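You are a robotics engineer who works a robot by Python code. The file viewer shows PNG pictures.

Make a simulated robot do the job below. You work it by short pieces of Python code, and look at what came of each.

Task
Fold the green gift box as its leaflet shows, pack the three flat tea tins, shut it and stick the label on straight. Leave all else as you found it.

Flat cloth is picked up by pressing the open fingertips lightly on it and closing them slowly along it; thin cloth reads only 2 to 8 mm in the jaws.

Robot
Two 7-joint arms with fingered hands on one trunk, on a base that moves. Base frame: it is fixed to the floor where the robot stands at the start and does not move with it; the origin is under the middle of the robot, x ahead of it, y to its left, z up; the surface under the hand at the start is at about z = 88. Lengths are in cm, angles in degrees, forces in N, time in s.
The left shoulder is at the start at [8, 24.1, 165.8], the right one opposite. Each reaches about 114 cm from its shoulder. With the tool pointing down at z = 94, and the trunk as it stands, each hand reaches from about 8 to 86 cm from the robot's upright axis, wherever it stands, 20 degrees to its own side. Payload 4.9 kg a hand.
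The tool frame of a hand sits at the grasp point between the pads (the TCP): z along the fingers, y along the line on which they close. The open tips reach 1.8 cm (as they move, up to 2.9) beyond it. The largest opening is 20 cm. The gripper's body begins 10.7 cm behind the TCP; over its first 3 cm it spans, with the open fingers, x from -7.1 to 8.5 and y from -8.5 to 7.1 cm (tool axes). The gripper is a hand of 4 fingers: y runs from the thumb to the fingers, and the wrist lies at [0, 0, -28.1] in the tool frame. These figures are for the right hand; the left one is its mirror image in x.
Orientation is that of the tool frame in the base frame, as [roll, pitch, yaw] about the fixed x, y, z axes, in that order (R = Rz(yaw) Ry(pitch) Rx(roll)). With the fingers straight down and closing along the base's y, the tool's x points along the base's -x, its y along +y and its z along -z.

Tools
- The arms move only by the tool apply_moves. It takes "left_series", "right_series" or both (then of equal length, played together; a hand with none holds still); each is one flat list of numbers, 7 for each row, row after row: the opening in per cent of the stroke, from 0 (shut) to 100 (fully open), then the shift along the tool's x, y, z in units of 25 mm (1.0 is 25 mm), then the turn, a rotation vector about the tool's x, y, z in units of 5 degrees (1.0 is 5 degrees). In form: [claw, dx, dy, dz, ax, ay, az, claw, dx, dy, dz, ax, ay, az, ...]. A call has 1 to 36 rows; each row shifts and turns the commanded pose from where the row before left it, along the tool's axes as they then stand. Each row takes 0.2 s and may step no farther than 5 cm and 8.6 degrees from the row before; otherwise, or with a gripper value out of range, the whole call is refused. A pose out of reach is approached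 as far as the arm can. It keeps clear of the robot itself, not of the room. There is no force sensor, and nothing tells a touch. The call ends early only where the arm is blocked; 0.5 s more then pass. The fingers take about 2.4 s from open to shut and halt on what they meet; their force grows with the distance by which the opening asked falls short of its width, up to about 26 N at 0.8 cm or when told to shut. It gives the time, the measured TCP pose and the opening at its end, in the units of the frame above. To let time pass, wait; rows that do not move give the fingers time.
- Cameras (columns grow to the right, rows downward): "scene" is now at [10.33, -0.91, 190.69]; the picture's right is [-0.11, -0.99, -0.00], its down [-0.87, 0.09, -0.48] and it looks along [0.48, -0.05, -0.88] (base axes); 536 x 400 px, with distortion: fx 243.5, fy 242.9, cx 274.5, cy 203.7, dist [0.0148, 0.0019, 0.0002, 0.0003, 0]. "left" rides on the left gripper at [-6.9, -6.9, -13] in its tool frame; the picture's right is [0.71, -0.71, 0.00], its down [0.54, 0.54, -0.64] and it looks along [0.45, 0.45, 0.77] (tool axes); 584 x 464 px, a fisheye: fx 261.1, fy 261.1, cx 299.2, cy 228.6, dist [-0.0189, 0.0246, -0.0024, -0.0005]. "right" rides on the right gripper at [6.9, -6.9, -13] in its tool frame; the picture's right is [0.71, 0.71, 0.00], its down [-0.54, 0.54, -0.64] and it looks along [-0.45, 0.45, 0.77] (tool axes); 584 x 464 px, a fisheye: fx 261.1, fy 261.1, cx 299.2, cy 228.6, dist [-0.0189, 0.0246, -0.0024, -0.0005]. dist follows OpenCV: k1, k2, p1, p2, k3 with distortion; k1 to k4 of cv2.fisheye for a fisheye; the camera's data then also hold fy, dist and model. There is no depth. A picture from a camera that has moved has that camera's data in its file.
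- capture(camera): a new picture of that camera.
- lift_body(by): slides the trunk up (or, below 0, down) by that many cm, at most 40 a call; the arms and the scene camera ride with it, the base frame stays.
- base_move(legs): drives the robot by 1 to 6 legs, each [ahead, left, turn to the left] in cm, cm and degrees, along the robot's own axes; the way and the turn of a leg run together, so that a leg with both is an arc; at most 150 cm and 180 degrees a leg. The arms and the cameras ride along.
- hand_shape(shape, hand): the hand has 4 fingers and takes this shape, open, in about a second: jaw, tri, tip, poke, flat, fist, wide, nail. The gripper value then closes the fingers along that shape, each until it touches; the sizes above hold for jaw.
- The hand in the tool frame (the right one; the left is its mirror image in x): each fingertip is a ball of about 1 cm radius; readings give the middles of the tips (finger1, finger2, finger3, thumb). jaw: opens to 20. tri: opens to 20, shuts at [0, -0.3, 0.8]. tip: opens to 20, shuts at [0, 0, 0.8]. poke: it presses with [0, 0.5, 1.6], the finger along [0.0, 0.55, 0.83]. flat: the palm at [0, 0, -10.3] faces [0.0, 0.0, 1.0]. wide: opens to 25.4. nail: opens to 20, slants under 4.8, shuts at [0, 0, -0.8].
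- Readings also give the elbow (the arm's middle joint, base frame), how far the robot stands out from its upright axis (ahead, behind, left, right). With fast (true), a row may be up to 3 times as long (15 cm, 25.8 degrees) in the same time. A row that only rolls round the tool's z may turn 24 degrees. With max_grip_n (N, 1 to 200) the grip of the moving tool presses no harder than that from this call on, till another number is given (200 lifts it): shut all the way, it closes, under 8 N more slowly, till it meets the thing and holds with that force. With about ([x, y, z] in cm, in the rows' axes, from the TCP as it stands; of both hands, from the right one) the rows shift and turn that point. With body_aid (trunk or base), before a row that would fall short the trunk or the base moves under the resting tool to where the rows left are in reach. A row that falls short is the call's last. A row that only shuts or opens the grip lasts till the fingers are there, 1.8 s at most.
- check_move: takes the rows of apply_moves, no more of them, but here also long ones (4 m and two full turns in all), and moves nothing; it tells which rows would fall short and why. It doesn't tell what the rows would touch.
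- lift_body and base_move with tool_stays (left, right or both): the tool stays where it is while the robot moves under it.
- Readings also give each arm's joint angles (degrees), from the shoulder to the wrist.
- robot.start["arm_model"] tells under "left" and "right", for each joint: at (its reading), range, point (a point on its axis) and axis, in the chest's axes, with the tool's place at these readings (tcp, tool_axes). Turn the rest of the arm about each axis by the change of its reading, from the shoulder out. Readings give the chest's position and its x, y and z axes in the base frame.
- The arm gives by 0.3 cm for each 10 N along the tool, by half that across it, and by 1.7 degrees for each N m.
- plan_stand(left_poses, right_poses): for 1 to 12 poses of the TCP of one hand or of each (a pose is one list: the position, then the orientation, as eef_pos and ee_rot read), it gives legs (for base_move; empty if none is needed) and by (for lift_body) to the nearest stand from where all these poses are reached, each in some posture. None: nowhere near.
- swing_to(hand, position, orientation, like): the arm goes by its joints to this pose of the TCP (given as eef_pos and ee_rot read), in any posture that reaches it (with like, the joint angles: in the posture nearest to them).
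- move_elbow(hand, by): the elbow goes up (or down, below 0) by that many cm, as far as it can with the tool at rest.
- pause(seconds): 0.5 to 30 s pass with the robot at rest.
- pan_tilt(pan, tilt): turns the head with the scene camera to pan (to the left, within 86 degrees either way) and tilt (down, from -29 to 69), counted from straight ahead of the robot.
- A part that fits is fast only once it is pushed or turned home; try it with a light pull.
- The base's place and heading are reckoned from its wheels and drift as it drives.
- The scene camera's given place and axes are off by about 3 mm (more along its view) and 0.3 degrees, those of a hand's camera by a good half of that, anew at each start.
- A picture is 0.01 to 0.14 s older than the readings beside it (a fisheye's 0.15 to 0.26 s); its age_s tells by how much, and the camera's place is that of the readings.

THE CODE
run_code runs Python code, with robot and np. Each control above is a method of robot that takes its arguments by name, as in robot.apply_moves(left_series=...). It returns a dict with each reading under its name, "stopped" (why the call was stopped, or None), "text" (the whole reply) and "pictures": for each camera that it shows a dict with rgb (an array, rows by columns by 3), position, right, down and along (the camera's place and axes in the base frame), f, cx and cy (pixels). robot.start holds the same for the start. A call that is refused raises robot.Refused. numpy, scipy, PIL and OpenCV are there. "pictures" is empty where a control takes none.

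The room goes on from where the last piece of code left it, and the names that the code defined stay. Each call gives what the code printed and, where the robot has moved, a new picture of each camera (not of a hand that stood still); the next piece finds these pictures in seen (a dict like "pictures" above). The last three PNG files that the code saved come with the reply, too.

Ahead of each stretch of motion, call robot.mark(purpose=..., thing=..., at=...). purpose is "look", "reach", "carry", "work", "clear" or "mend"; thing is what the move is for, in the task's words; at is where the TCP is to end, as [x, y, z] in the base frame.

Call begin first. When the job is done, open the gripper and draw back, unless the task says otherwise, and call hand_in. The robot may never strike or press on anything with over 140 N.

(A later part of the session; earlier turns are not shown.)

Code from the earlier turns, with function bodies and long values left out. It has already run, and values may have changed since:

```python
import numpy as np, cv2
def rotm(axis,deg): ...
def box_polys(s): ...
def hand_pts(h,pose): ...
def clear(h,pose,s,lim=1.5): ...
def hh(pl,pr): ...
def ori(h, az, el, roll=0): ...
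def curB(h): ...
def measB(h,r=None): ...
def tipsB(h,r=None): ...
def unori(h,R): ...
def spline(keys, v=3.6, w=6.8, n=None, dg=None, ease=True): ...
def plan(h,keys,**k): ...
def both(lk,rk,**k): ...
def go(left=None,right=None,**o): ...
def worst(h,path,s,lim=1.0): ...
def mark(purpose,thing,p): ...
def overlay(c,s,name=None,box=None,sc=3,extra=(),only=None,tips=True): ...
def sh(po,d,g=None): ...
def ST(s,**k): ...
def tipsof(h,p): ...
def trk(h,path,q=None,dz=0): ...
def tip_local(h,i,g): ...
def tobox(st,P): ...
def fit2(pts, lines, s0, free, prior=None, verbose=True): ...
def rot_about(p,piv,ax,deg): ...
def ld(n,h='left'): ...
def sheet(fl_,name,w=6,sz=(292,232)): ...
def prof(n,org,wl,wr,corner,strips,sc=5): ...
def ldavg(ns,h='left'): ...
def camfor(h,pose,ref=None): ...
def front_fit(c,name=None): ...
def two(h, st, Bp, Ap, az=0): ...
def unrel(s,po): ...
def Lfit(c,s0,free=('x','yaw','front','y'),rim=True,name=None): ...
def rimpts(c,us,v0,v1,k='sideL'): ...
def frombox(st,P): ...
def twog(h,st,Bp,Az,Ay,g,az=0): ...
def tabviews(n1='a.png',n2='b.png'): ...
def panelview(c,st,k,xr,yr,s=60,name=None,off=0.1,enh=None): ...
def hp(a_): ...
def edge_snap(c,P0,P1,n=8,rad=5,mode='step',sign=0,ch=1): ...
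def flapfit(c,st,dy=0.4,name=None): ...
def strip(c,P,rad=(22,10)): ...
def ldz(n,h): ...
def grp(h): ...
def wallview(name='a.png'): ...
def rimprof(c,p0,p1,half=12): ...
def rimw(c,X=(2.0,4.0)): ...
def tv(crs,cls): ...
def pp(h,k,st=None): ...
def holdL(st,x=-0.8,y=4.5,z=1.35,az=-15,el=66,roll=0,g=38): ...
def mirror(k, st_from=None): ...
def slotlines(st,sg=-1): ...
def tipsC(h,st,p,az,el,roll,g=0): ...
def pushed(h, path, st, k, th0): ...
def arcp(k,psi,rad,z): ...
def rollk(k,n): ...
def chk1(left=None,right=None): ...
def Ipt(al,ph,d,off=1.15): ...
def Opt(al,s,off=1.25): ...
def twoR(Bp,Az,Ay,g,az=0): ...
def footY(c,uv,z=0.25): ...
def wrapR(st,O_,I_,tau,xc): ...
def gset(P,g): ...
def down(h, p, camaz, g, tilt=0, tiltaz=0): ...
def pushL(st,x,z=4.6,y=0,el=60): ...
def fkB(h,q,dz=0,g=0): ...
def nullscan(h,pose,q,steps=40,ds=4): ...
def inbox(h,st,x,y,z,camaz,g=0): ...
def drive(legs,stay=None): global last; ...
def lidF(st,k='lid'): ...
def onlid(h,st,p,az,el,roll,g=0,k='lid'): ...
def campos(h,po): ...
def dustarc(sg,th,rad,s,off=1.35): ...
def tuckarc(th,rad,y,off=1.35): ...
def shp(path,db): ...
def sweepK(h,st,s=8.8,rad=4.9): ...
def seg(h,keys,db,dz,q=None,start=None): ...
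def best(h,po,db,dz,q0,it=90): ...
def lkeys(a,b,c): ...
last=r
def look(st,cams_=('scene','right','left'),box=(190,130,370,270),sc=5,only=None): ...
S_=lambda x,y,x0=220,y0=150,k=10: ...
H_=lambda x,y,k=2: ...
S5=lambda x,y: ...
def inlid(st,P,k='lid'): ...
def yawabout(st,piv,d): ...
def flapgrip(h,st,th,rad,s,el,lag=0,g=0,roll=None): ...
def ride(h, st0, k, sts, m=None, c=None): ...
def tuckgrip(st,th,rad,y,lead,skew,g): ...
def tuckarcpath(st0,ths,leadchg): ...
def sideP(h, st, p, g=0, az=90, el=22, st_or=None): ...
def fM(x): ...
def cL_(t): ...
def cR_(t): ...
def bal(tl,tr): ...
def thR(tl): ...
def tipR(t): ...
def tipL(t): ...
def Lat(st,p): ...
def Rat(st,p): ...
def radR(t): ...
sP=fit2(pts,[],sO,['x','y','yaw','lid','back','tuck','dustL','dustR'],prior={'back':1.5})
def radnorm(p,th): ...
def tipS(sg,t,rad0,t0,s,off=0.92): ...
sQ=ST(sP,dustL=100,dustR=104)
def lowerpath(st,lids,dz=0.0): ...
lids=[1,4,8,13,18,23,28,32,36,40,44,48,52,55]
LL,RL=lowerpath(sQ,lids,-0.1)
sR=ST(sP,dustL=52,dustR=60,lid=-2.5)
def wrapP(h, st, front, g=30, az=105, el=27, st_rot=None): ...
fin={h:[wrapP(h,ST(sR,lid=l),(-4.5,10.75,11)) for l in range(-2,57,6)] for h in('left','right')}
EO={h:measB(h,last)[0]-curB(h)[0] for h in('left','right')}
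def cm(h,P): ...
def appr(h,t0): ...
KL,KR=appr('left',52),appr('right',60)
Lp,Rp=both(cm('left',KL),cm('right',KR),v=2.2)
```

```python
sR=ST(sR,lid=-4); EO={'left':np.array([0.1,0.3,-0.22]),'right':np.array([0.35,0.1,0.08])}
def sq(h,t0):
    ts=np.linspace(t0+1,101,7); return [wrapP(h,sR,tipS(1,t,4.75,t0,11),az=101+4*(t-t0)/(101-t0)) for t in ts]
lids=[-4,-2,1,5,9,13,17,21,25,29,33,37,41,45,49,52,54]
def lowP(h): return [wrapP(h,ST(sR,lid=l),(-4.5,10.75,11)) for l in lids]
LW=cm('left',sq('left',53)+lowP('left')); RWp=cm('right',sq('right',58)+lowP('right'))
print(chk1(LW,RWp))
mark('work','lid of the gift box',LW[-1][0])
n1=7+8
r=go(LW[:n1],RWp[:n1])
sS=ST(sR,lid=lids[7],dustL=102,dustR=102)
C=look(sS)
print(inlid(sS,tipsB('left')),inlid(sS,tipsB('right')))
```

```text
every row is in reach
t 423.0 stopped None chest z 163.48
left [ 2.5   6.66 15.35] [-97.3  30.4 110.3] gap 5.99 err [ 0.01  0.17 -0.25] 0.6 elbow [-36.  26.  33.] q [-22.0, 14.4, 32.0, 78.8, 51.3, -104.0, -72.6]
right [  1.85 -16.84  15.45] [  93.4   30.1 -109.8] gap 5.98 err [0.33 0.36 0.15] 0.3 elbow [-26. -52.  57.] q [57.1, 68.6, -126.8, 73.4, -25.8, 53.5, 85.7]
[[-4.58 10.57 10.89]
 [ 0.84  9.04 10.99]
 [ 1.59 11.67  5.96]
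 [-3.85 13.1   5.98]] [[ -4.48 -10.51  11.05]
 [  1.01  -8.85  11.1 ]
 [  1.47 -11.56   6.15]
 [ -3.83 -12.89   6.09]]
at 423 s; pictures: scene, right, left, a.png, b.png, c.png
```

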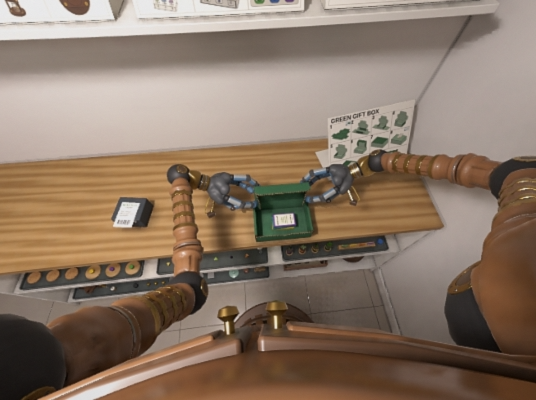

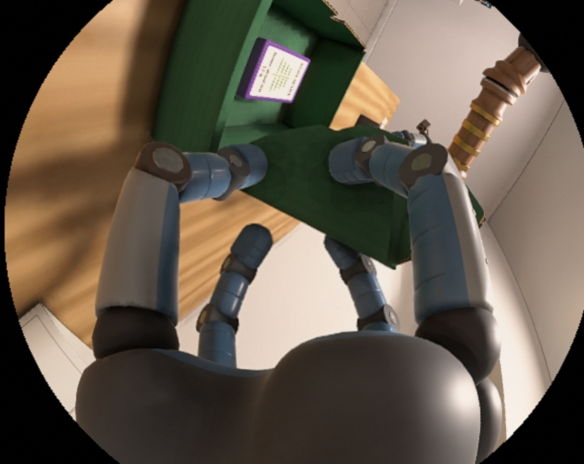

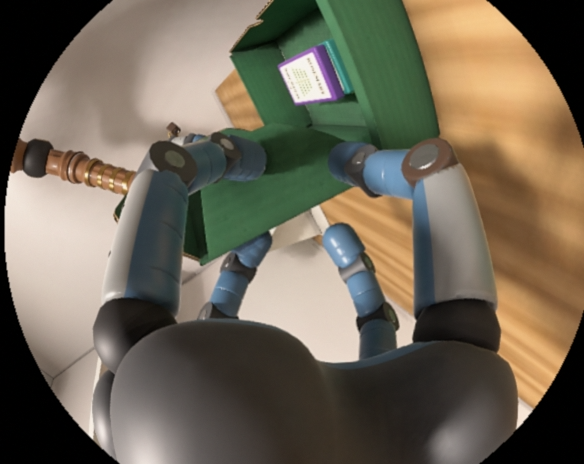

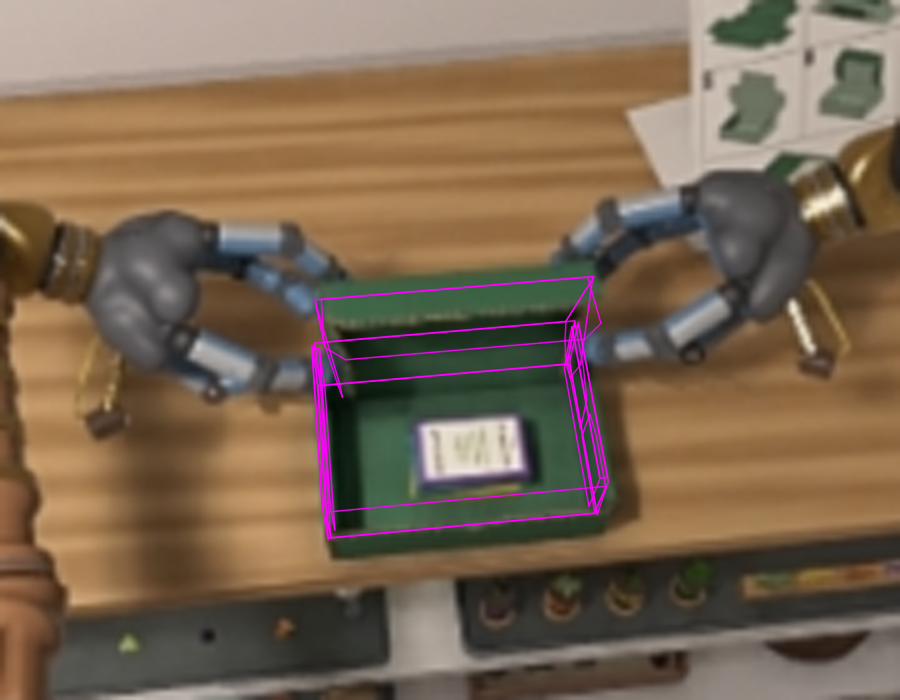

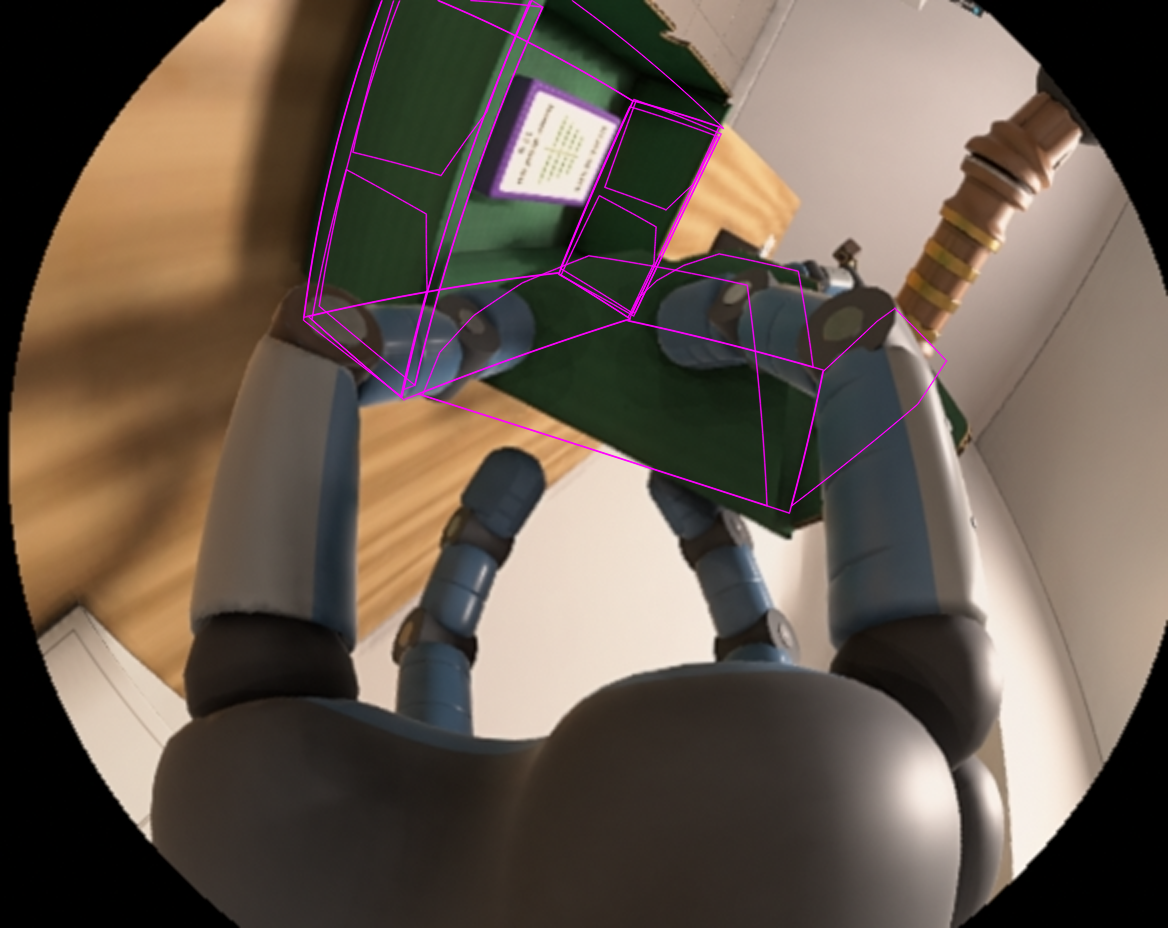

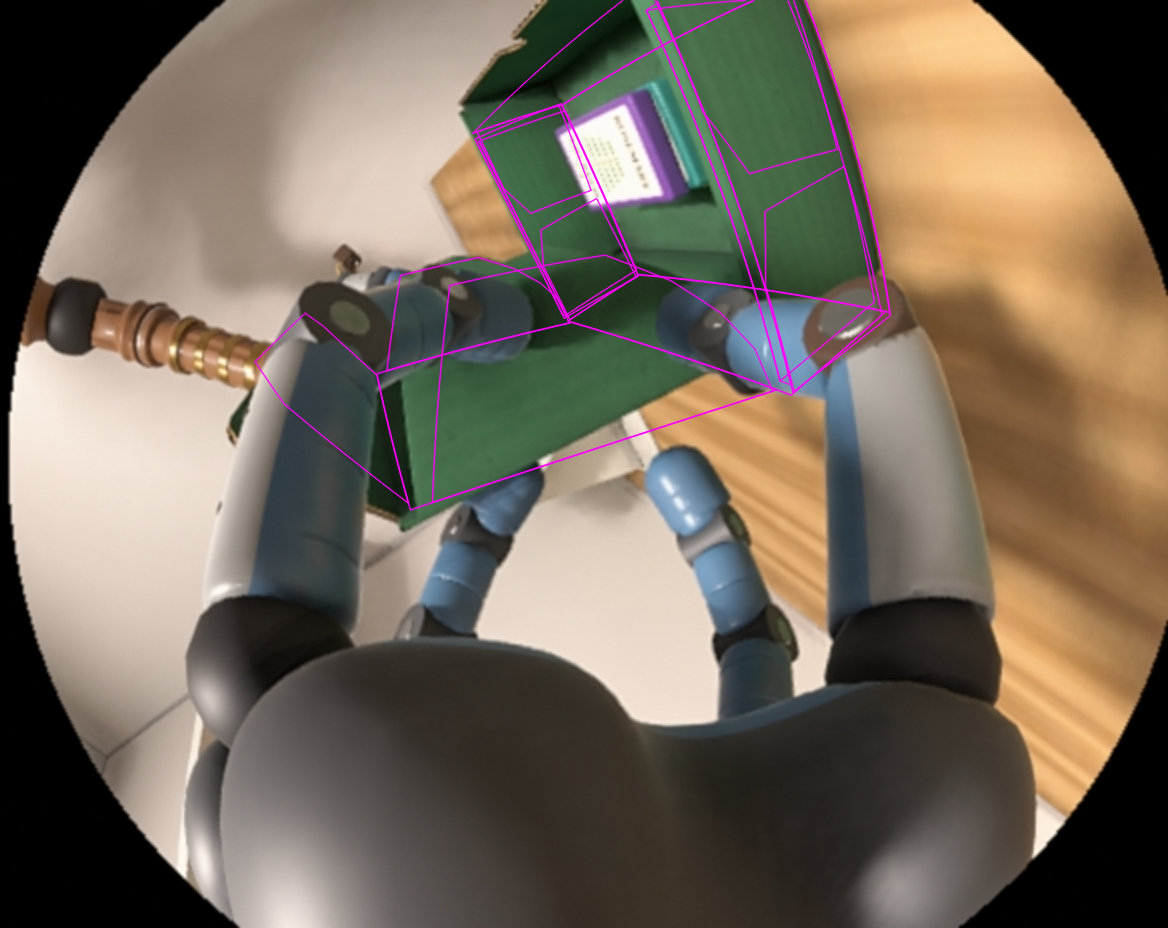

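```python
cs,cr,cl=C['scene'],C['right'],C['left']
pts=[(cs,S5(333,557),'front',(-7.6,11.65)),(cs,S5(600,533),'front',(-7.6,-11.65)),(cr,H_(731,100),'front',(-15,11.65)),(cr,H_(790,533),'lid',(29.85,-10.8)),(cl,H_(461,104),'front',(-15,-11.65)),(cl,H_(404,526),'lid',(29.85,10.8)),(cl,H_(880,272),'back',(7.6,11.65)),(cr,H_(303,280),'back',(7.6,-11.65))]
lines=[(cr,H_(550,413),'lid',(15,-10.8),(29.85,-10.8)),(cl,H_(620,413),'lid',(15,10.8),(29.85,10.8)),(cr,H_(500,251),'back',(7.6,10.8),(7.6,-10.8)),(cl,H_(680,251),'back',(7.6,10.8),(7.6,-10.8)),(cl,H_(530,20),'front',(-15,11.65),(-15,-11.65)),(cr,H_(648,10),'front',(-15,11.65),(-15,-11.65))]
sT=fit2(pts,lines,ST(sS,x=-3.8,lid=10),['x','y','yaw','lid','back','pitch'],prior={'back':1.5,'pitch':1})
for n,f in zip(('right','left'),'ab'): overlay(C[n],sT,f+'.png',sc=2)
print(inlid(sT,tipsB('left')),inlid(sT,tipsB('right')))
```

```text
{'x': -3.9, 'y': -5.1, 'yaw': -1.2, 'lid': 11.0, 'back': 87.3, 'pitch': 0.4}
[0.2, 0.6, -0.1, -0.1, 2.2, 1.5, 1.0, 0.8, -0.6, 4.2, -0.4, -0.4, -1.0, -1.4, 4.3, -0.9, -0.1, 0.9, 1.1, 1.4, 1.3, -1.3]
[[-4.24 10.66  9.71]
 [ 1.08  9.09 10.74]
 [ 2.7  11.69  5.91]
 [-2.66 13.18  5.  ]] [[ -4.35 -10.42   9.92]
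 [  1.06  -8.81  10.9 ]
 [  2.33 -11.53   6.1 ]
 [ -2.89 -12.81   5.14]]
at 423 s; pictures: a.png, b.png
```

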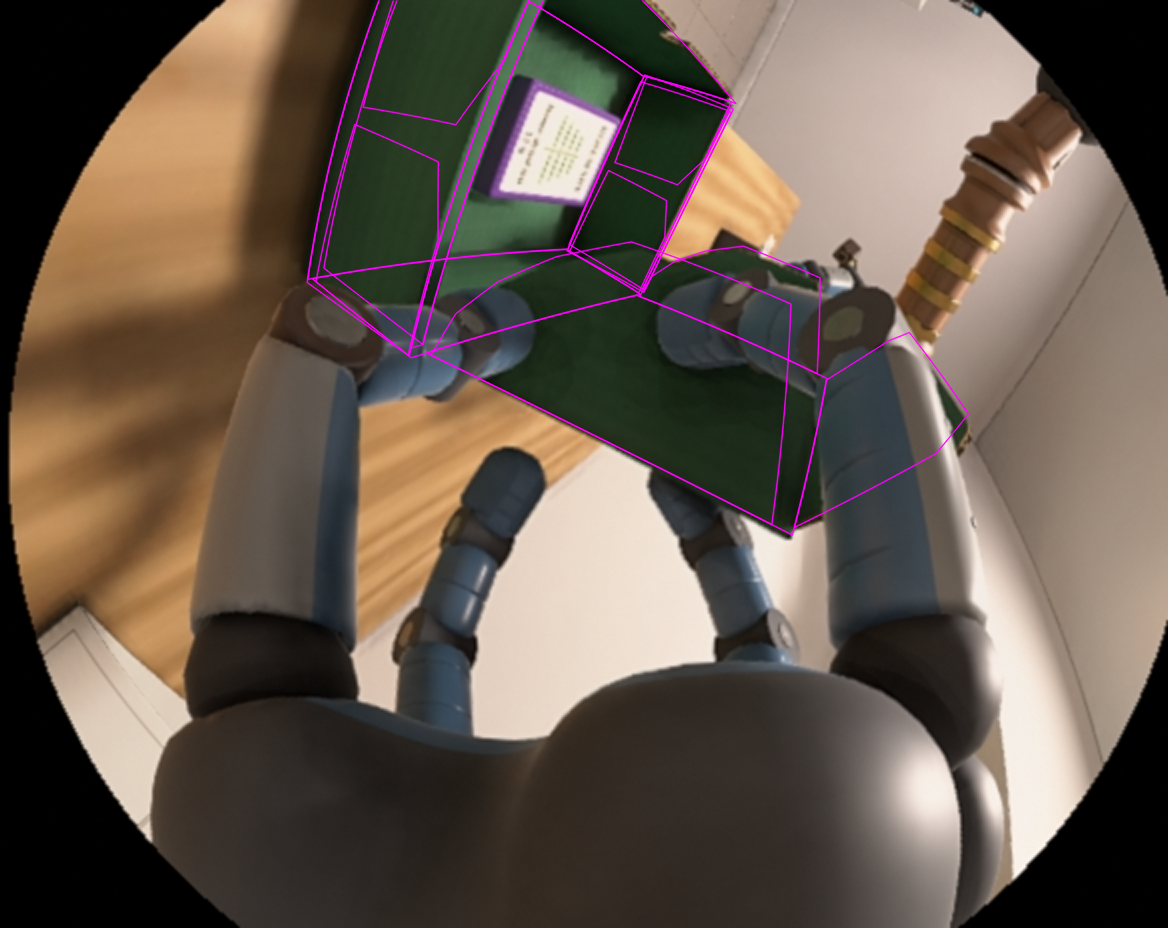

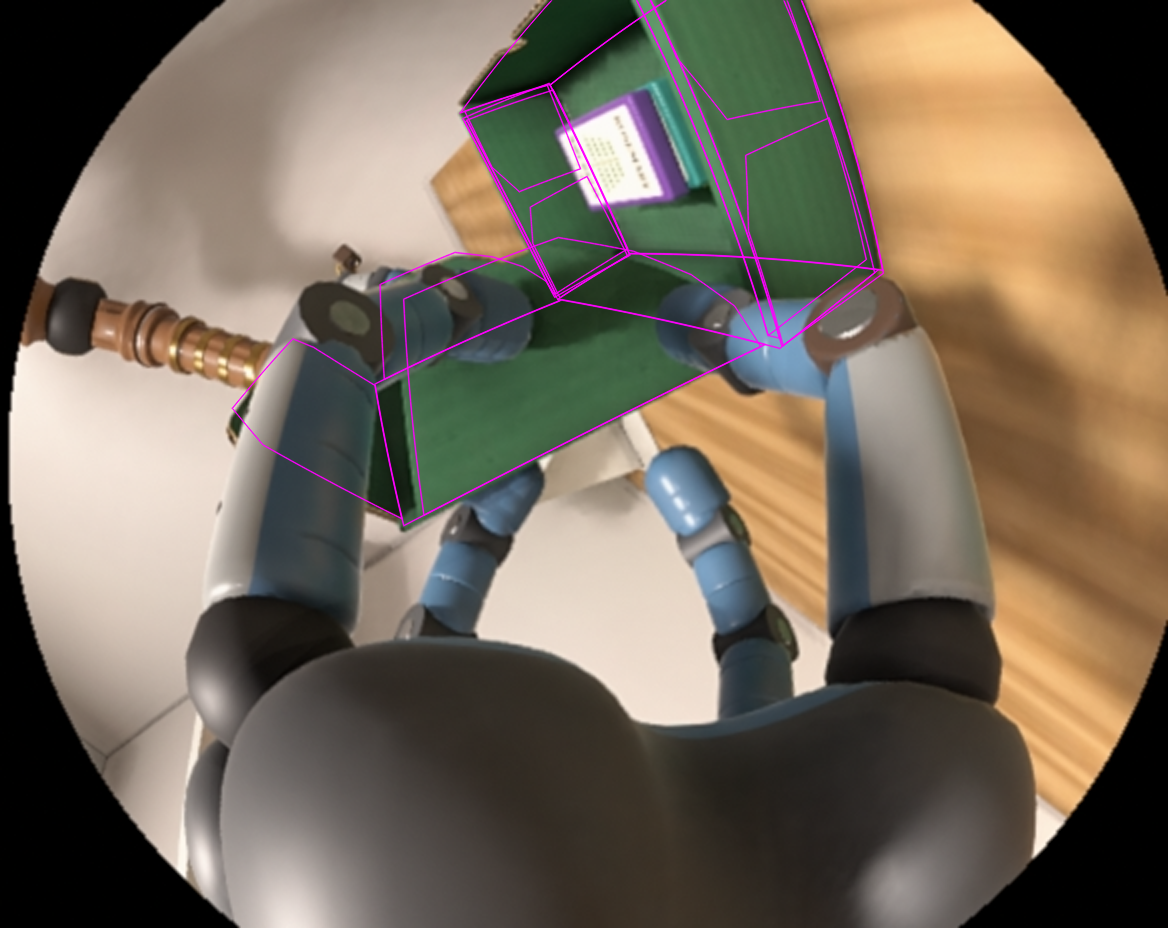

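```python
lids=np.array([12.5,15,18,21.5,25,29,33,37,41,45,49,52])
def rideslip(h,st0,lids,slip):
    P=ride(h,st0,'lid',[ST(st0,lid=l) for l in lids])
    return [sh(p,-s*lidF(ST(st0,lid=l))[0][:,2]) for p,l,s in zip(P,lids,slip)]
slip=np.interp(lids,[11,14,30,52],[0,0.2,0.55,0.6])
LW=rideslip('left',sT,lids,slip); RWp=rideslip('right',sT,lids,slip)
st=ST(sT,lid=52); print(clear('left',sh(LW[-1],measB('left',last)[0]-curB('left')[0]),st,1.2),clear('right',sh(RWp[-1],measB('right',last)[0]-curB('right')[0]),st,1.2),chk1(LW,RWp))
mark('work','lid of the gift box',LW[-1][0])
r=go(LW[:7],RWp[:7])
sU=ST(sT,lid=33); C=look(sU)
print(inlid(sU,tipsB('left')),inlid(sU,tipsB('right')))
```

```text
{'lid': (0.03, 27), 'dustL': (-0.28, 41), 'earBL': (0.77, 55), 'sideL': (0.37, 55), 'rimL': (0.37, 55), 'inL': (0.95, 55)} {'lid': (-0.06, 27), 'dustR': (-0.56, 13), 'earBR': (0.57, 55), 'sideR': (0.11, 55), 'rimR': (0.11, 55), 'inR': (0.68, 55)} every row is in reach
t 425.0 stopped None chest z 163.47
left [-0.05  6.89 13.55] [-84.2  30.2 135.7] gap 6.03 err [ 0.08  0.35 -0.31] 0.4 elbow [-44.  29.  31.] q [-25.8, 2.4, 30.6, 89.2, 58.7, -88.7, -88.6]
right [ -0.91 -16.81  13.62] [  80.9   29.8 -135. ] gap 6.05 err [0.21 0.34 0.13] 0.3 elbow [-34. -54.  54.] q [69.1, 63.9, -127.2, 83.6, -33.8, 41.3, 67.8]
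[[-4.29 10.92  9.15]
 [ 1.05  9.6  10.07]
 [ 2.72 11.89  5.26]
 [-2.64 13.36  4.36]] [[ -4.41 -10.43   9.39]
 [  1.    -9.02  10.35]
 [  2.2  -11.56   5.57]
 [ -3.02 -12.86   4.65]]
at 425 s; pictures: scene, right, left, a.png, b.png, c.png
```

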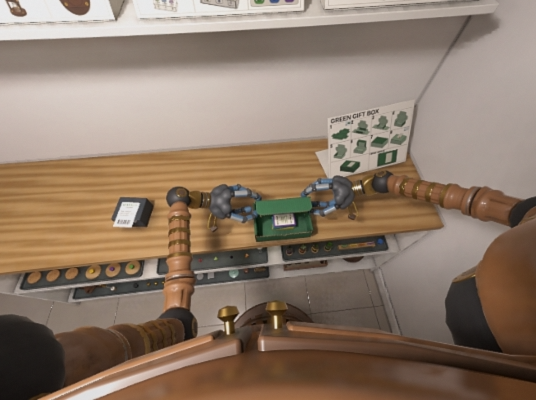

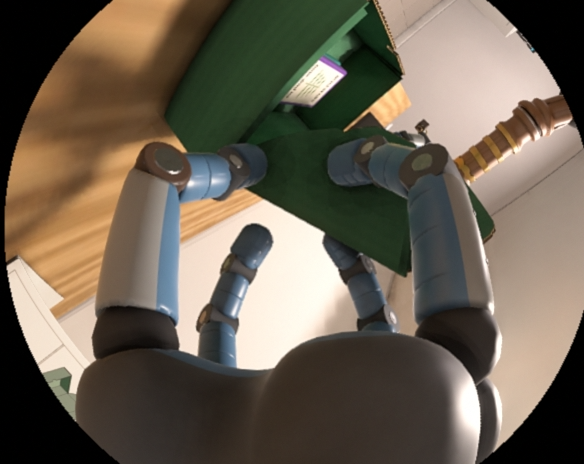

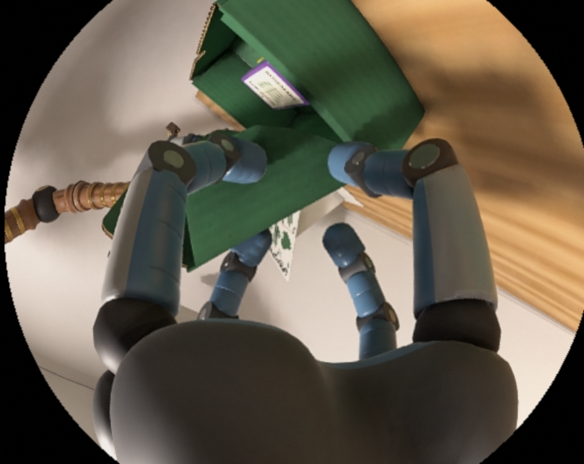

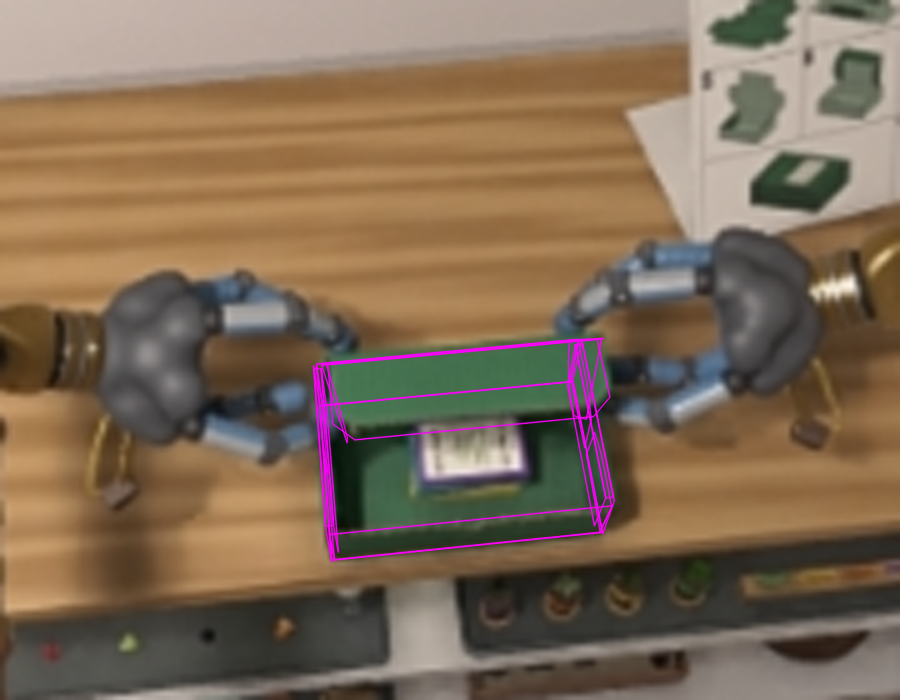

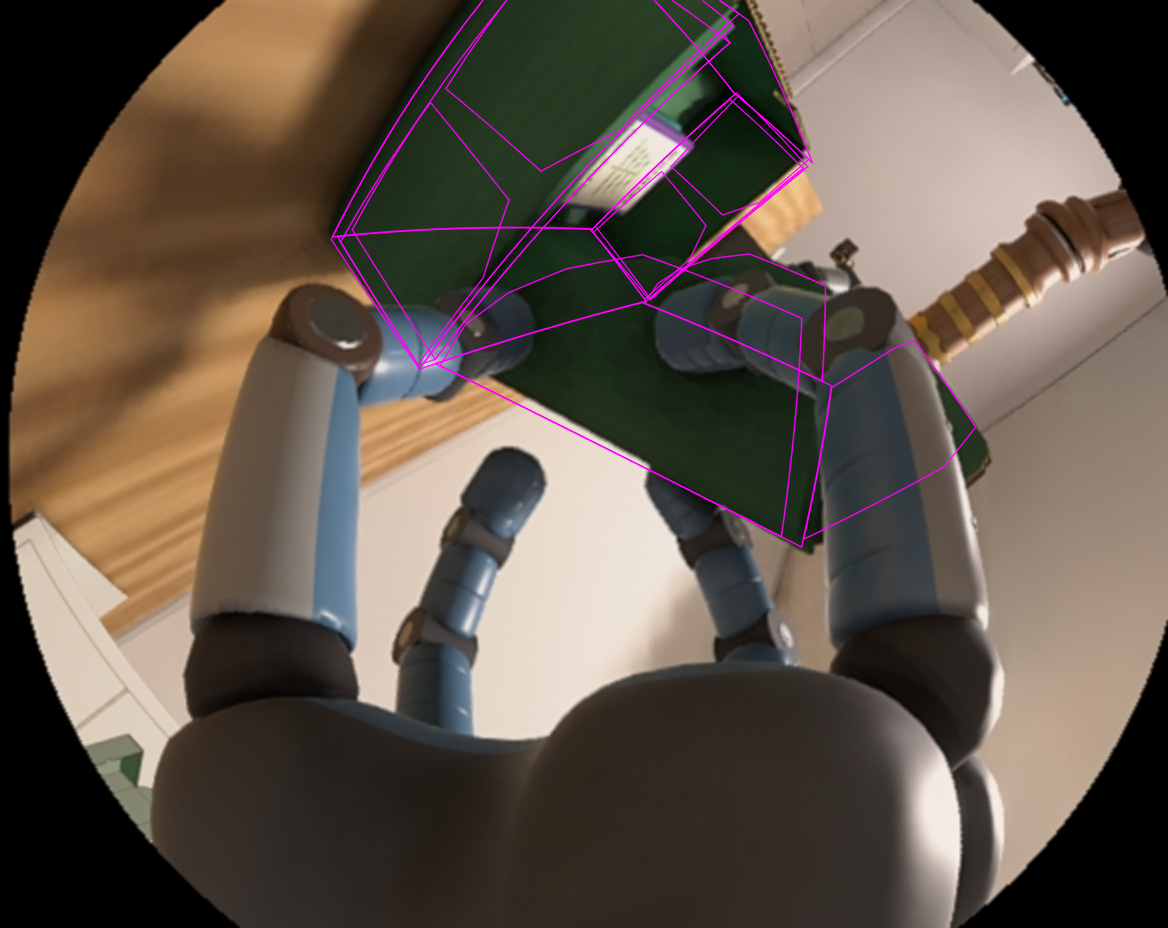

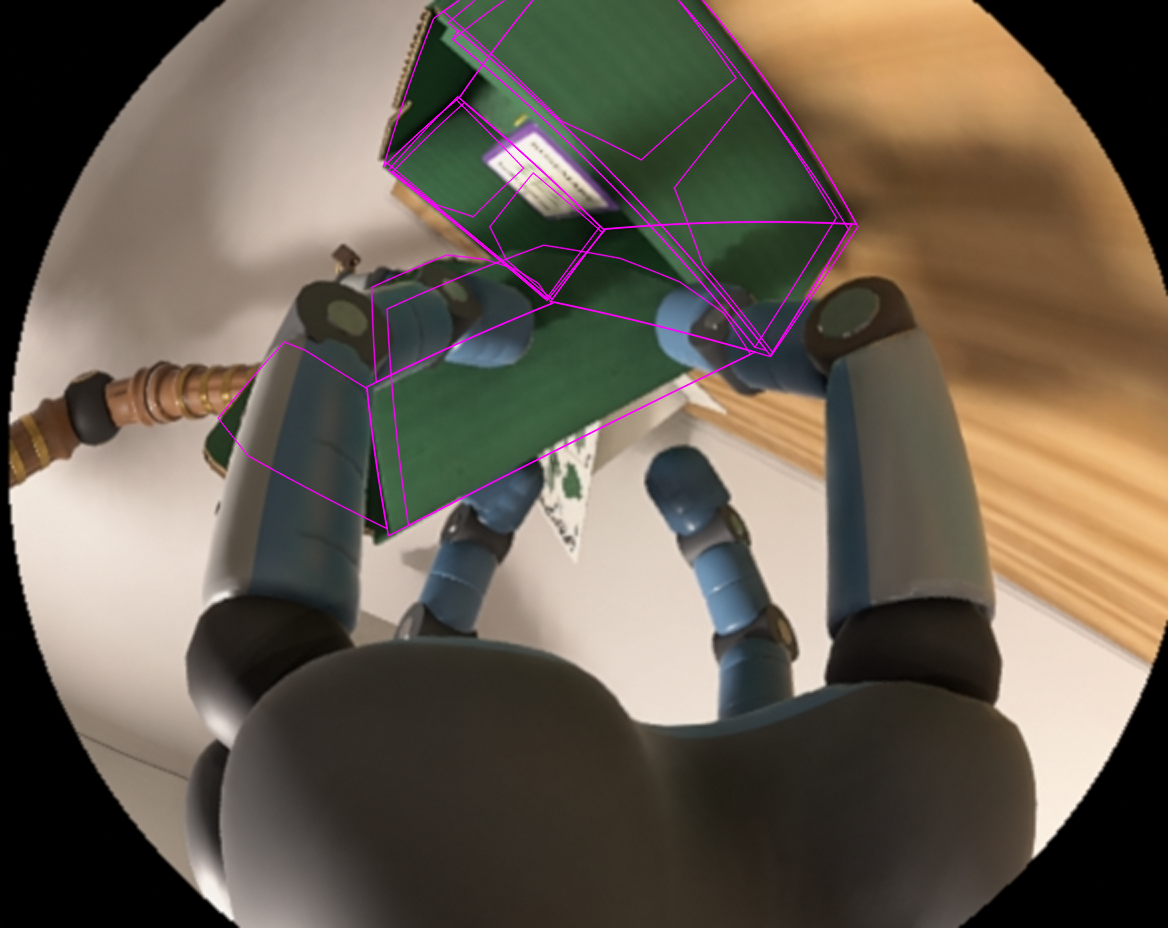

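```python
L2=[sh(p,(0,d,0)) for p,d in zip(LW[7:],(0,0,0.05,0.1,0.15))]; R2=[sh(p,(0,-d,0)) for p,d in zip(RWp[7:],(0,0.1,0.2,0.35,0.45))]
r=go(L2,R2)
sU=ST(sT,lid=52,dustL=99,dustR=99,tuck=54); C=look(sU,only=('lid','tuck','front','dustL','dustR'))
print(inlid(sU,tipsB('left')),inlid(sU,tipsB('right')))
```

```text
t 426.5 stopped None chest z 163.47
left [-1.82  7.12 11.7 ] [-74.2  26.1 156.6] gap 6.11 err [ 0.09  0.4  -0.35] 0.3 elbow [-50.  31.  31.] q [-27.1, -5.9, 28.0, 92.0, 66.5, -74.3, -107.6]
right [ -2.67 -17.32  11.6 ] [  71.2   25.4 -156.1] gap 6.04 err [ 0.24  0.24 -0.02] 0.1 elbow [-42. -54.  48.] q [80.5, 55.7, -126.9, 85.6, -39.6, 38.5, 47.9]
[[-4.32 11.12  9.08]
 [ 1.07  9.61  9.99]
 [ 2.66 12.08  5.17]
 [-2.7  13.55  4.29]] [[ -4.74 -10.83   9.33]
 [  0.92  -9.58  10.22]
 [  2.15 -12.1    5.44]
 [ -3.07 -13.4    4.5 ]]
at 426 s; pictures: scene, right, left, a.png, b.png, c.png
```

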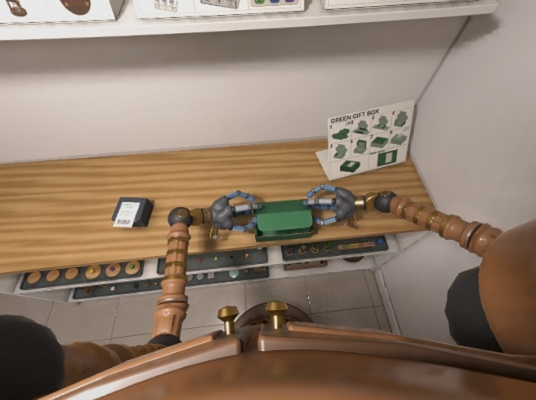

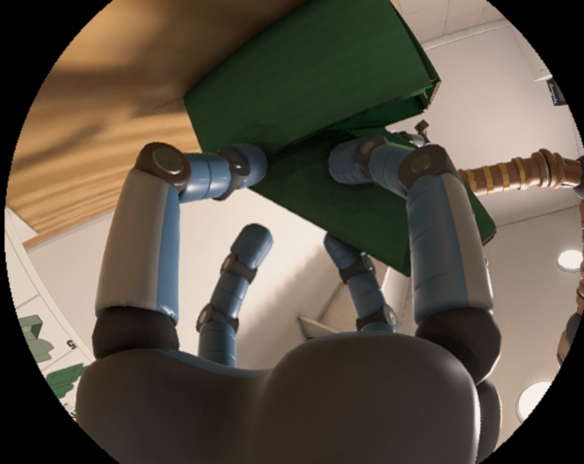

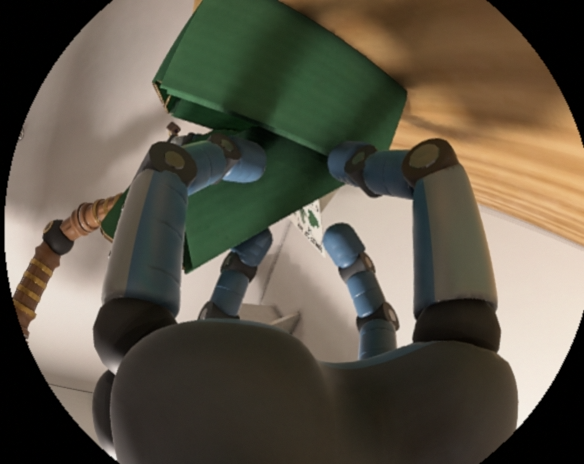

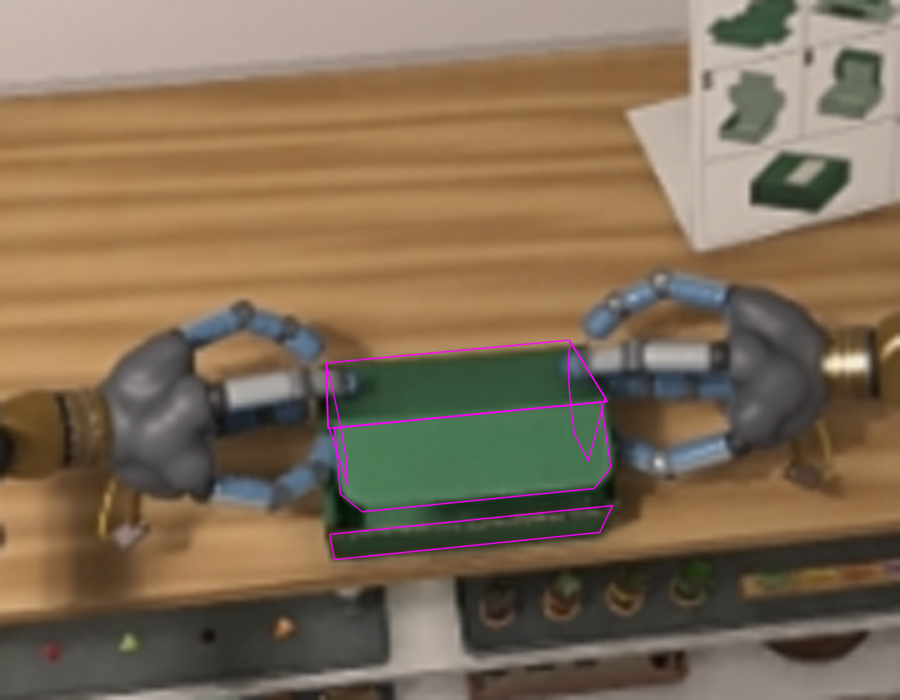

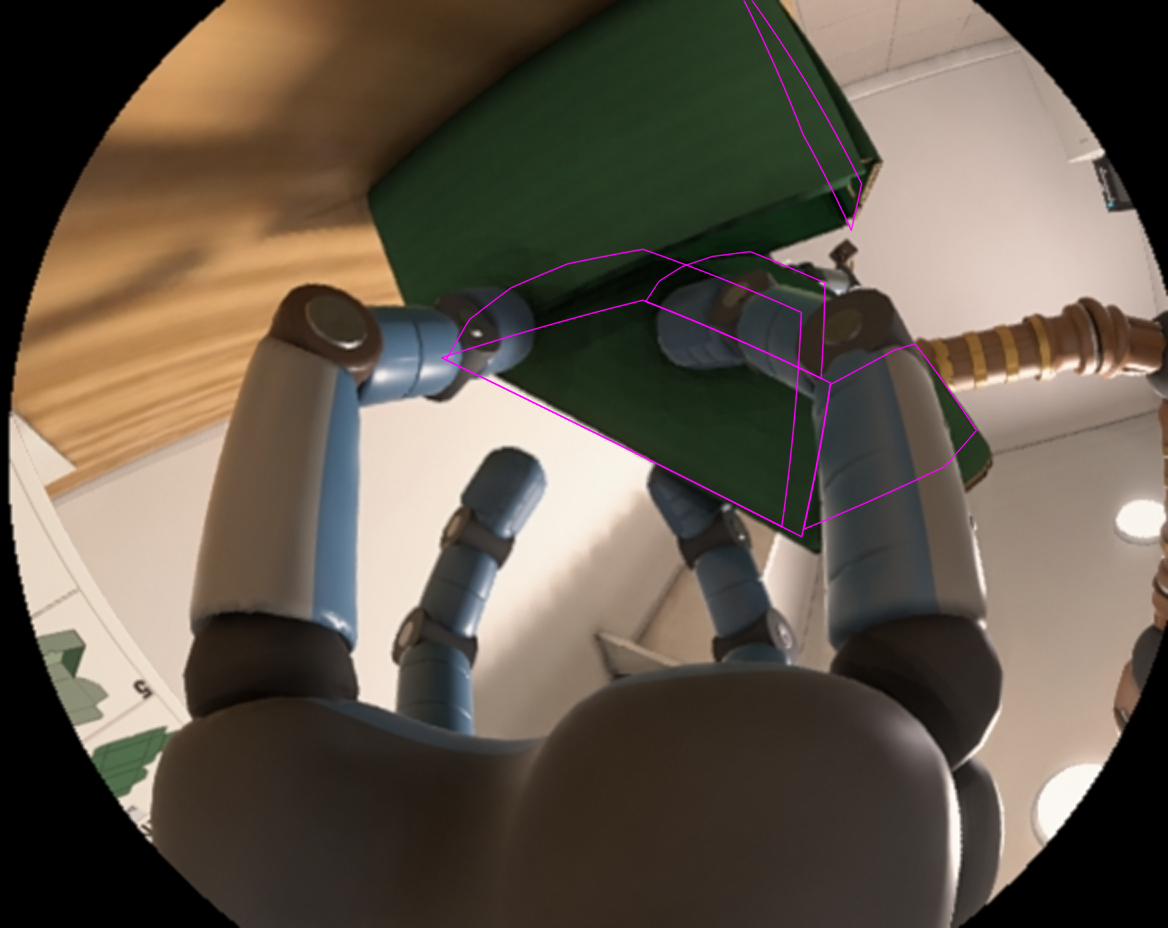

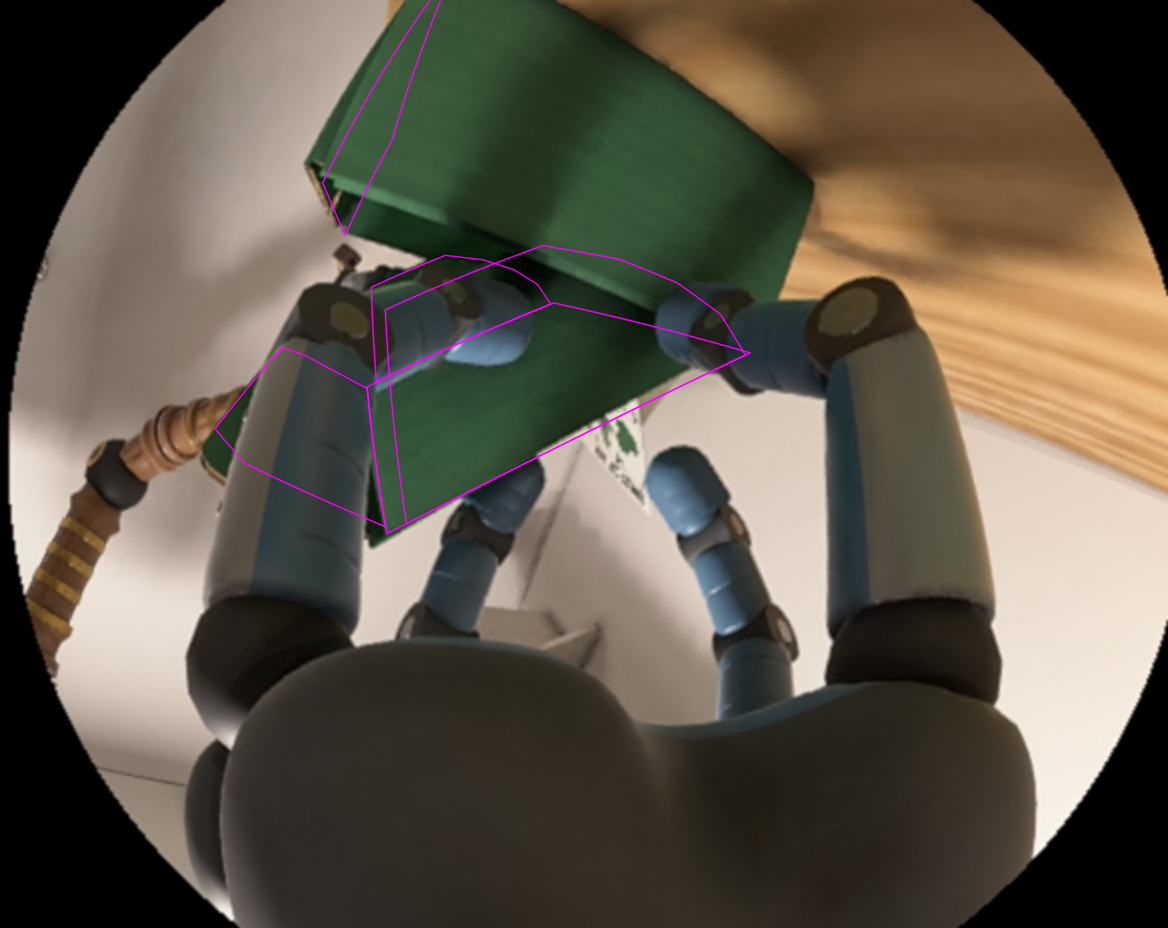

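```python
cs,cr,cl=C['scene'],C['right'],C['left']
pts=[(cs,S5(333,559),'front',(-7.6,11.65)),(cs,S5(600,535),'front',(-7.6,-11.65)),(cr,H_(880,160),'front',(-15,-11.65)),(cr,H_(818,550),'lid',(29.85,-10.8)),(cl,H_(306,165),'front',(-15,11.65)),(cl,H_(371,546),'lid',(29.85,10.8)),(cl,H_(813,183),'back',(7.6,11.65)),(cr,H_(369,193),'back',(7.6,-11.65)),(cr,H_(990,460),'tuck',(36.5,-8.8)),(cl,H_(203,452),'tuck',(36.5,8.8)),(cl,H_(343,232),'front',(-15,-11.65)),(cr,H_(850,226),'front',(-15,11.65))]
lines=[(cr,H_(560,410),'lid',(15,-10.8),(29.85,-10.8)),(cl,H_(620,405),'lid',(15,10.8),(29.85,10.8))]
sV=fit2(pts,lines,ST(sU,pitch=0,dustL=90,dustR=90),['x','y','yaw','lid','back','tuck','front'],prior={'back':1.5,'front':1.5})
print(inlid(sV,tipsB('left')),inlid(sV,tipsB('right')))
for k in('tuck','front'): print(k,np.round([tobox(sV,p) for p in box_polys(sV)[k]],1).tolist())
LC,RC=curB('left'),curB('right'); EO={h:measB(h,last)[0]-curB(h)[0] for h in('left','right')}
M,o=lidF(sV); tipL1=tipsB('left')[1]-EO['left']
LPV=sh(rot_about(LC,tipL1,M[:,2],-34),-0.7*M[:,1])
print(inlid(sV,tipsof('left',sh(LPV,EO['left']))),unori('left',LPV[1]))
def tuckpush(st,th,rad,y,el=50,az=8,roll=-180,off=0.0):
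    # shut right hand, nearest fingertips on the tuck's outer face; rad = middle of the tips from the crease
    s_=ST(st,tuck=th); M,o=lidF(s_,'tuck'); R=rotm((0,0,1),st['yaw'])@ori('right',az,el,roll)
    P=[o+M@[3,y,rad]-R@[0,0,0.8],R,0]; d=((tipsof('right',P)-o)@M)[:,0].min()
    return sh(P,M[:,0]*(1.0+off-d))
RT0=tuckpush(sV,sV['tuck'],5.0,-2.5,off=0.8)
KR=[sh(RC,(0.3,-2.2,1.0)),[np.array((-8,-21,17.5)),ori('right',55,35,-165),12],[RT0[0]+[-1.5,-5,2.5],ori('right',20,47,-176),0],RT0]
Rp=plan('right',cm('right',KR)); print(len(Rp),worst('right',[sh(p,EO['right']) for p in Rp],sV,1.5),chk1(None,Rp))
Q,E,err,mg=trk('right',Rp); print(Q[::3].round(0),Q[-1].round(0),E[-1].round(0),mg)
fin=[rot_about(LPV,o,M[:,1],-d) for d in range(0,43,6)]
Q,E,err,mg=trk('left',plan('left',[LPV])+fin); print(Q[::3].round(0),Q[-1].round(0),mg,unori('left',fin[-1][1]))
for d,p in zip(range(0,43,6),fin):
    C_,r_=hand_pts('left',sh(p,EO['left'])); print(d,{k:v for k,v in clear('left',sh(p,EO['left']),ST(sV,lid=sV['lid']+d,tuck=95),1.2).items() if k in('lid','sideL','rimL','tuck','front')},(C_[:,2]-r_).min().round(1),hh(p,RT0))
```

```text
{'x': -4.2, 'y': -5.2, 'yaw': -1.3, 'lid': 44.9, 'back': 91.2, 'tuck': 53.0, 'front': 83.9}
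[0.6, 0.6, 0.2, 0.0, -0.2, 6.8, -1.4, 1.0, -0.1, 4.9, 0.8, -0.3, -2.0, 2.5, 2.5, 0.8, 1.5, -1.5, -1.3, 0.4, -2.6, -0.2, 3.7, 0.2, -0.1, 0.7]
[[-4.23 11.26  8.23]
 [ 1.11  9.75  9.4 ]
 [ 2.92 12.22  4.65]
 [-2.38 13.69  3.52]] [[ -4.64 -10.7    8.44]
 [  0.97  -9.44   9.6 ]
 [  2.43 -11.95   4.88]
 [ -2.74 -13.26   3.69]]
tuck [[-3.4, -10.3, 17.7], [-8.5, -10.3, 16.9], [-9.9, -8.8, 16.7], [-9.9, 8.8, 16.7], [-8.5, 10.3, 16.9], [-3.4, 10.3, 17.7]]
front [[-7.6, -11.6, 0.1], [-8.4, -11.6, 7.5], [-8.4, 11.6, 7.5], [-7.6, 11.6, 0.1]]
[[-2.46 13.24  8.25]
 [ 1.11  9.01  9.43]
 [ 3.95 10.07  4.66]
 [ 0.38 14.3   3.47]] [-96.1  50.2 159.6]
11 {'lid': (0.75, 27, 0), 'dustR': (0.75, 27, 0), 'tuck': (0.72, 55, 10)} right hand would fall short: row 8, 9, 10, 11 (row 8: joint 3 at its end (1 is at the shoulder); short by 0.5 cm and 1.0 degrees; another posture of the arm reaches the last pose; with body_aid the robot looks for a place from which the rows are in reach)
[[  80.   56. -127.   86.  -40.   38.   48.]
 [  87.   65. -133.  100.  -44.   25.   54.]
 [  81.   80. -147.  128.  -26.  -22.   47.]
 [  86.   62. -147.  140.  -11.  -62.   25.]] [  82.   48. -145.  135.  -12.  -78.   25.] [-45. -49.  43.] 0.0
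[[ -27.   -6.   28.   92.   66.  -74. -108.]
 [ -28.    2.   29.   93.   51.  -89. -108.]
 [ -28.    9.   27.   92.   36. -100. -112.]
 [ -30.    1.   26.   99.   39.  -89. -117.]
 [ -33.  -10.   23.  104.   42.  -67. -126.]] [ -34.  -16.   20.  103.   46.  -51. -137.] 14.542096481207736 [ -54.7   37.4 -143.3]
0 {'lid': (0.03, 27)} 9.0 11.8
6 {'lid': (-0.0, 27)} 8.8 11.1
12 {'lid': (-0.03, 27)} 8.5 10.6
18 {'lid': (-0.06, 27), 'sideL': (0.76, 41), 'rimL': (0.76, 41)} 7.7 10.3
24 {'lid': (-0.08, 27), 'sideL': (0.3, 41), 'rimL': (0.3, 41)} 6.8 10.3
30 {'lid': (-0.1, 27), 'sideL': (0.26, 41), 'rimL': (0.38, 41)} 5.8 10.4
36 {'lid': (-0.11, 27), 'sideL': (0.26, 41), 'rimL': (0.93, 41)} 4.9 10.8
42 {'lid': (-0.13, 27), 'sideL': (0.26, 41)} 3.9 11.3
at 426 s; pictures: scene
```

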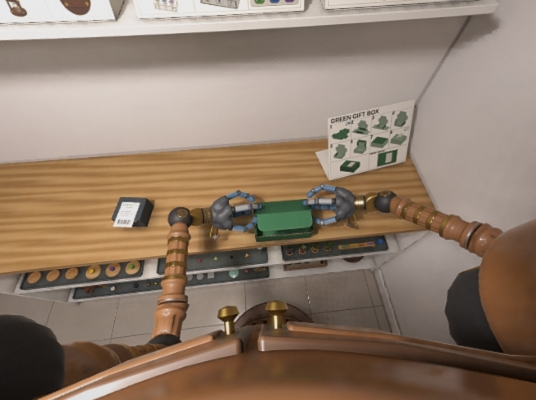

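```python
def tuckseq(st,az,el,roll,y=-3,l_end=58):
    # fold the tuck with a rolling fingertip contact while the lid sinks to l_end; returns poses and states
    ths=[st['tuck']+1,60,67,74,81,88,95,101,105]; P=[];S=[]
    for t in ths:
        s_=ST(st,lid=st['lid']+(l_end-st['lid'])*np.clip((t-60)/45,0,1),tuck=t)
        rad=5.0-0.95*np.radians(t-st['tuck']+s_['lid']-st['lid'])
        P.append(tuckpush(s_,t,rad,y,el,az,roll,-0.08)); S.append(s_)
    return P,S
for az,el,roll in((25,48,-180),(35,45,-180),(35,45,-160),(40,40,-170)):
    RT0=tuckpush(sV,sV['tuck'],5.0,-3,el,az,roll,0.8)
    KR=[sh(RC,(0.3,-2.2,1.0)),[np.array((-7,-21,17.5)),ori('right',62,33,-162),12],[RT0[0]+[-1,-5,2.3],ori('right',az+8,el-2,roll),0],RT0]
    Rp=plan('right',cm('right',KR)); P,S=tuckseq(sV,az,el,roll)
    down_=[sh(P[-1],lidF(ST(S[-1],lid=l),'tuck')[1]-lidF(S[-1],'tuck')[1]) for l in(62,66,69)]
    Q,E,err,mg=trk('right',Rp+P+down_); print(az,el,roll,Q[-1].round(0),Q[:,2].min().round(0),round(err,2),chk1(None,Rp+P+down_)[:120])
    print('   ',[clear('right',p,s,0.6) for p,s in zip(P[::4],S[::4])],clear('right',down_[-1],ST(S[-1],lid=69,tuck=97),1.5),inlid(S[-1],tipsof('right',P[-1]),'tuck').tolist())
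print(np.round([tobox(S[-1],p) for p in box_polys(S[-1])['tuck']],1).tolist())
```

```text
25 48 -180 [  82.   53. -147.  122.  -16.  -50.   22.] -147.0 6.21 right hand would fall short: row 13, 14, 15, 16, 19, 20, 21 (row 13: joint 3 at its end (1 is at the shoulder); short by
    [{'tuck': (-0.16, 55)}, {'tuck': (-0.16, 55)}, {'tuck': (-0.16, 41)}] {'front': (0.44, 55), 'lid': (0.93, 37), 'tuck': (0.01, 41)} [[2.16, -2.58, 4.59], [1.5, -2.14, 3.42], [0.92, -3.42, 3.25], [1.58, -3.86, 4.42]]
35 45 -180 [  91.   52. -147.  120.  -10.  -36.    4.] -147.0 5.91 right hand would fall short: row 13, 14, 15, 17, 19, 20, 21 (row 13: joint 3 at its end (1 is at the shoulder); short by
    [{'tuck': (-0.16, 55)}, {'tuck': (-0.16, 55)}, {'tuck': (-0.16, 41)}] {'front': (0.33, 55), 'lid': (0.8, 37), 'tuck': (0.01, 41)} [[2.22, -2.71, 4.62], [1.7, -2.13, 3.44], [0.92, -3.29, 3.22], [1.44, -3.87, 4.4]]
35 45 -160 [  91.   52. -147.  120.  -10.  -36.   24.] -147.0 5.92 right hand would fall short: row 13, 14, 15, 17, 19, 20, 21 (row 13: joint 3 at its end (1 is at the shoulder); short by
    [{'tuck': (-0.16, 55)}, {'tuck': (-0.16, 41)}, {'tuck': (-0.16, 41)}] {'front': (0.43, 55), 'lid': (0.88, 36), 'tuck': (0.02, 41)} [[2.23, -2.43, 4.42], [1.48, -2.29, 3.23], [0.92, -3.57, 3.43], [1.67, -3.71, 4.61]]
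40 40 -170 [  99.   51. -147.  117.   -5.  -25.    1.] -147.0 7.14 right hand would fall short: row 12, 13, 14, 16, 19, 20, 21 (row 12: joint 3 at its end (1 is at the shoulder); short by
    [{'tuck': (-0.16, 55)}, {'tuck': (-0.16, 55)}, {'tuck': (-0.16, 41)}] {'front': (0.26, 55), 'lid': (0.79, 36), 'tuck': (0.01, 41)} [[2.24, -2.61, 4.56], [1.72, -2.22, 3.31], [0.92, -3.39, 3.28], [1.44, -3.78, 4.53]]
[[-5.4, -10.3, 15.0], [-6.8, -10.3, 10.1], [-7.3, -8.8, 8.6], [-7.3, 8.8, 8.6], [-6.8, 10.3, 10.1], [-5.4, 10.3, 15.0]]
at 426 s; pictures: scene
```

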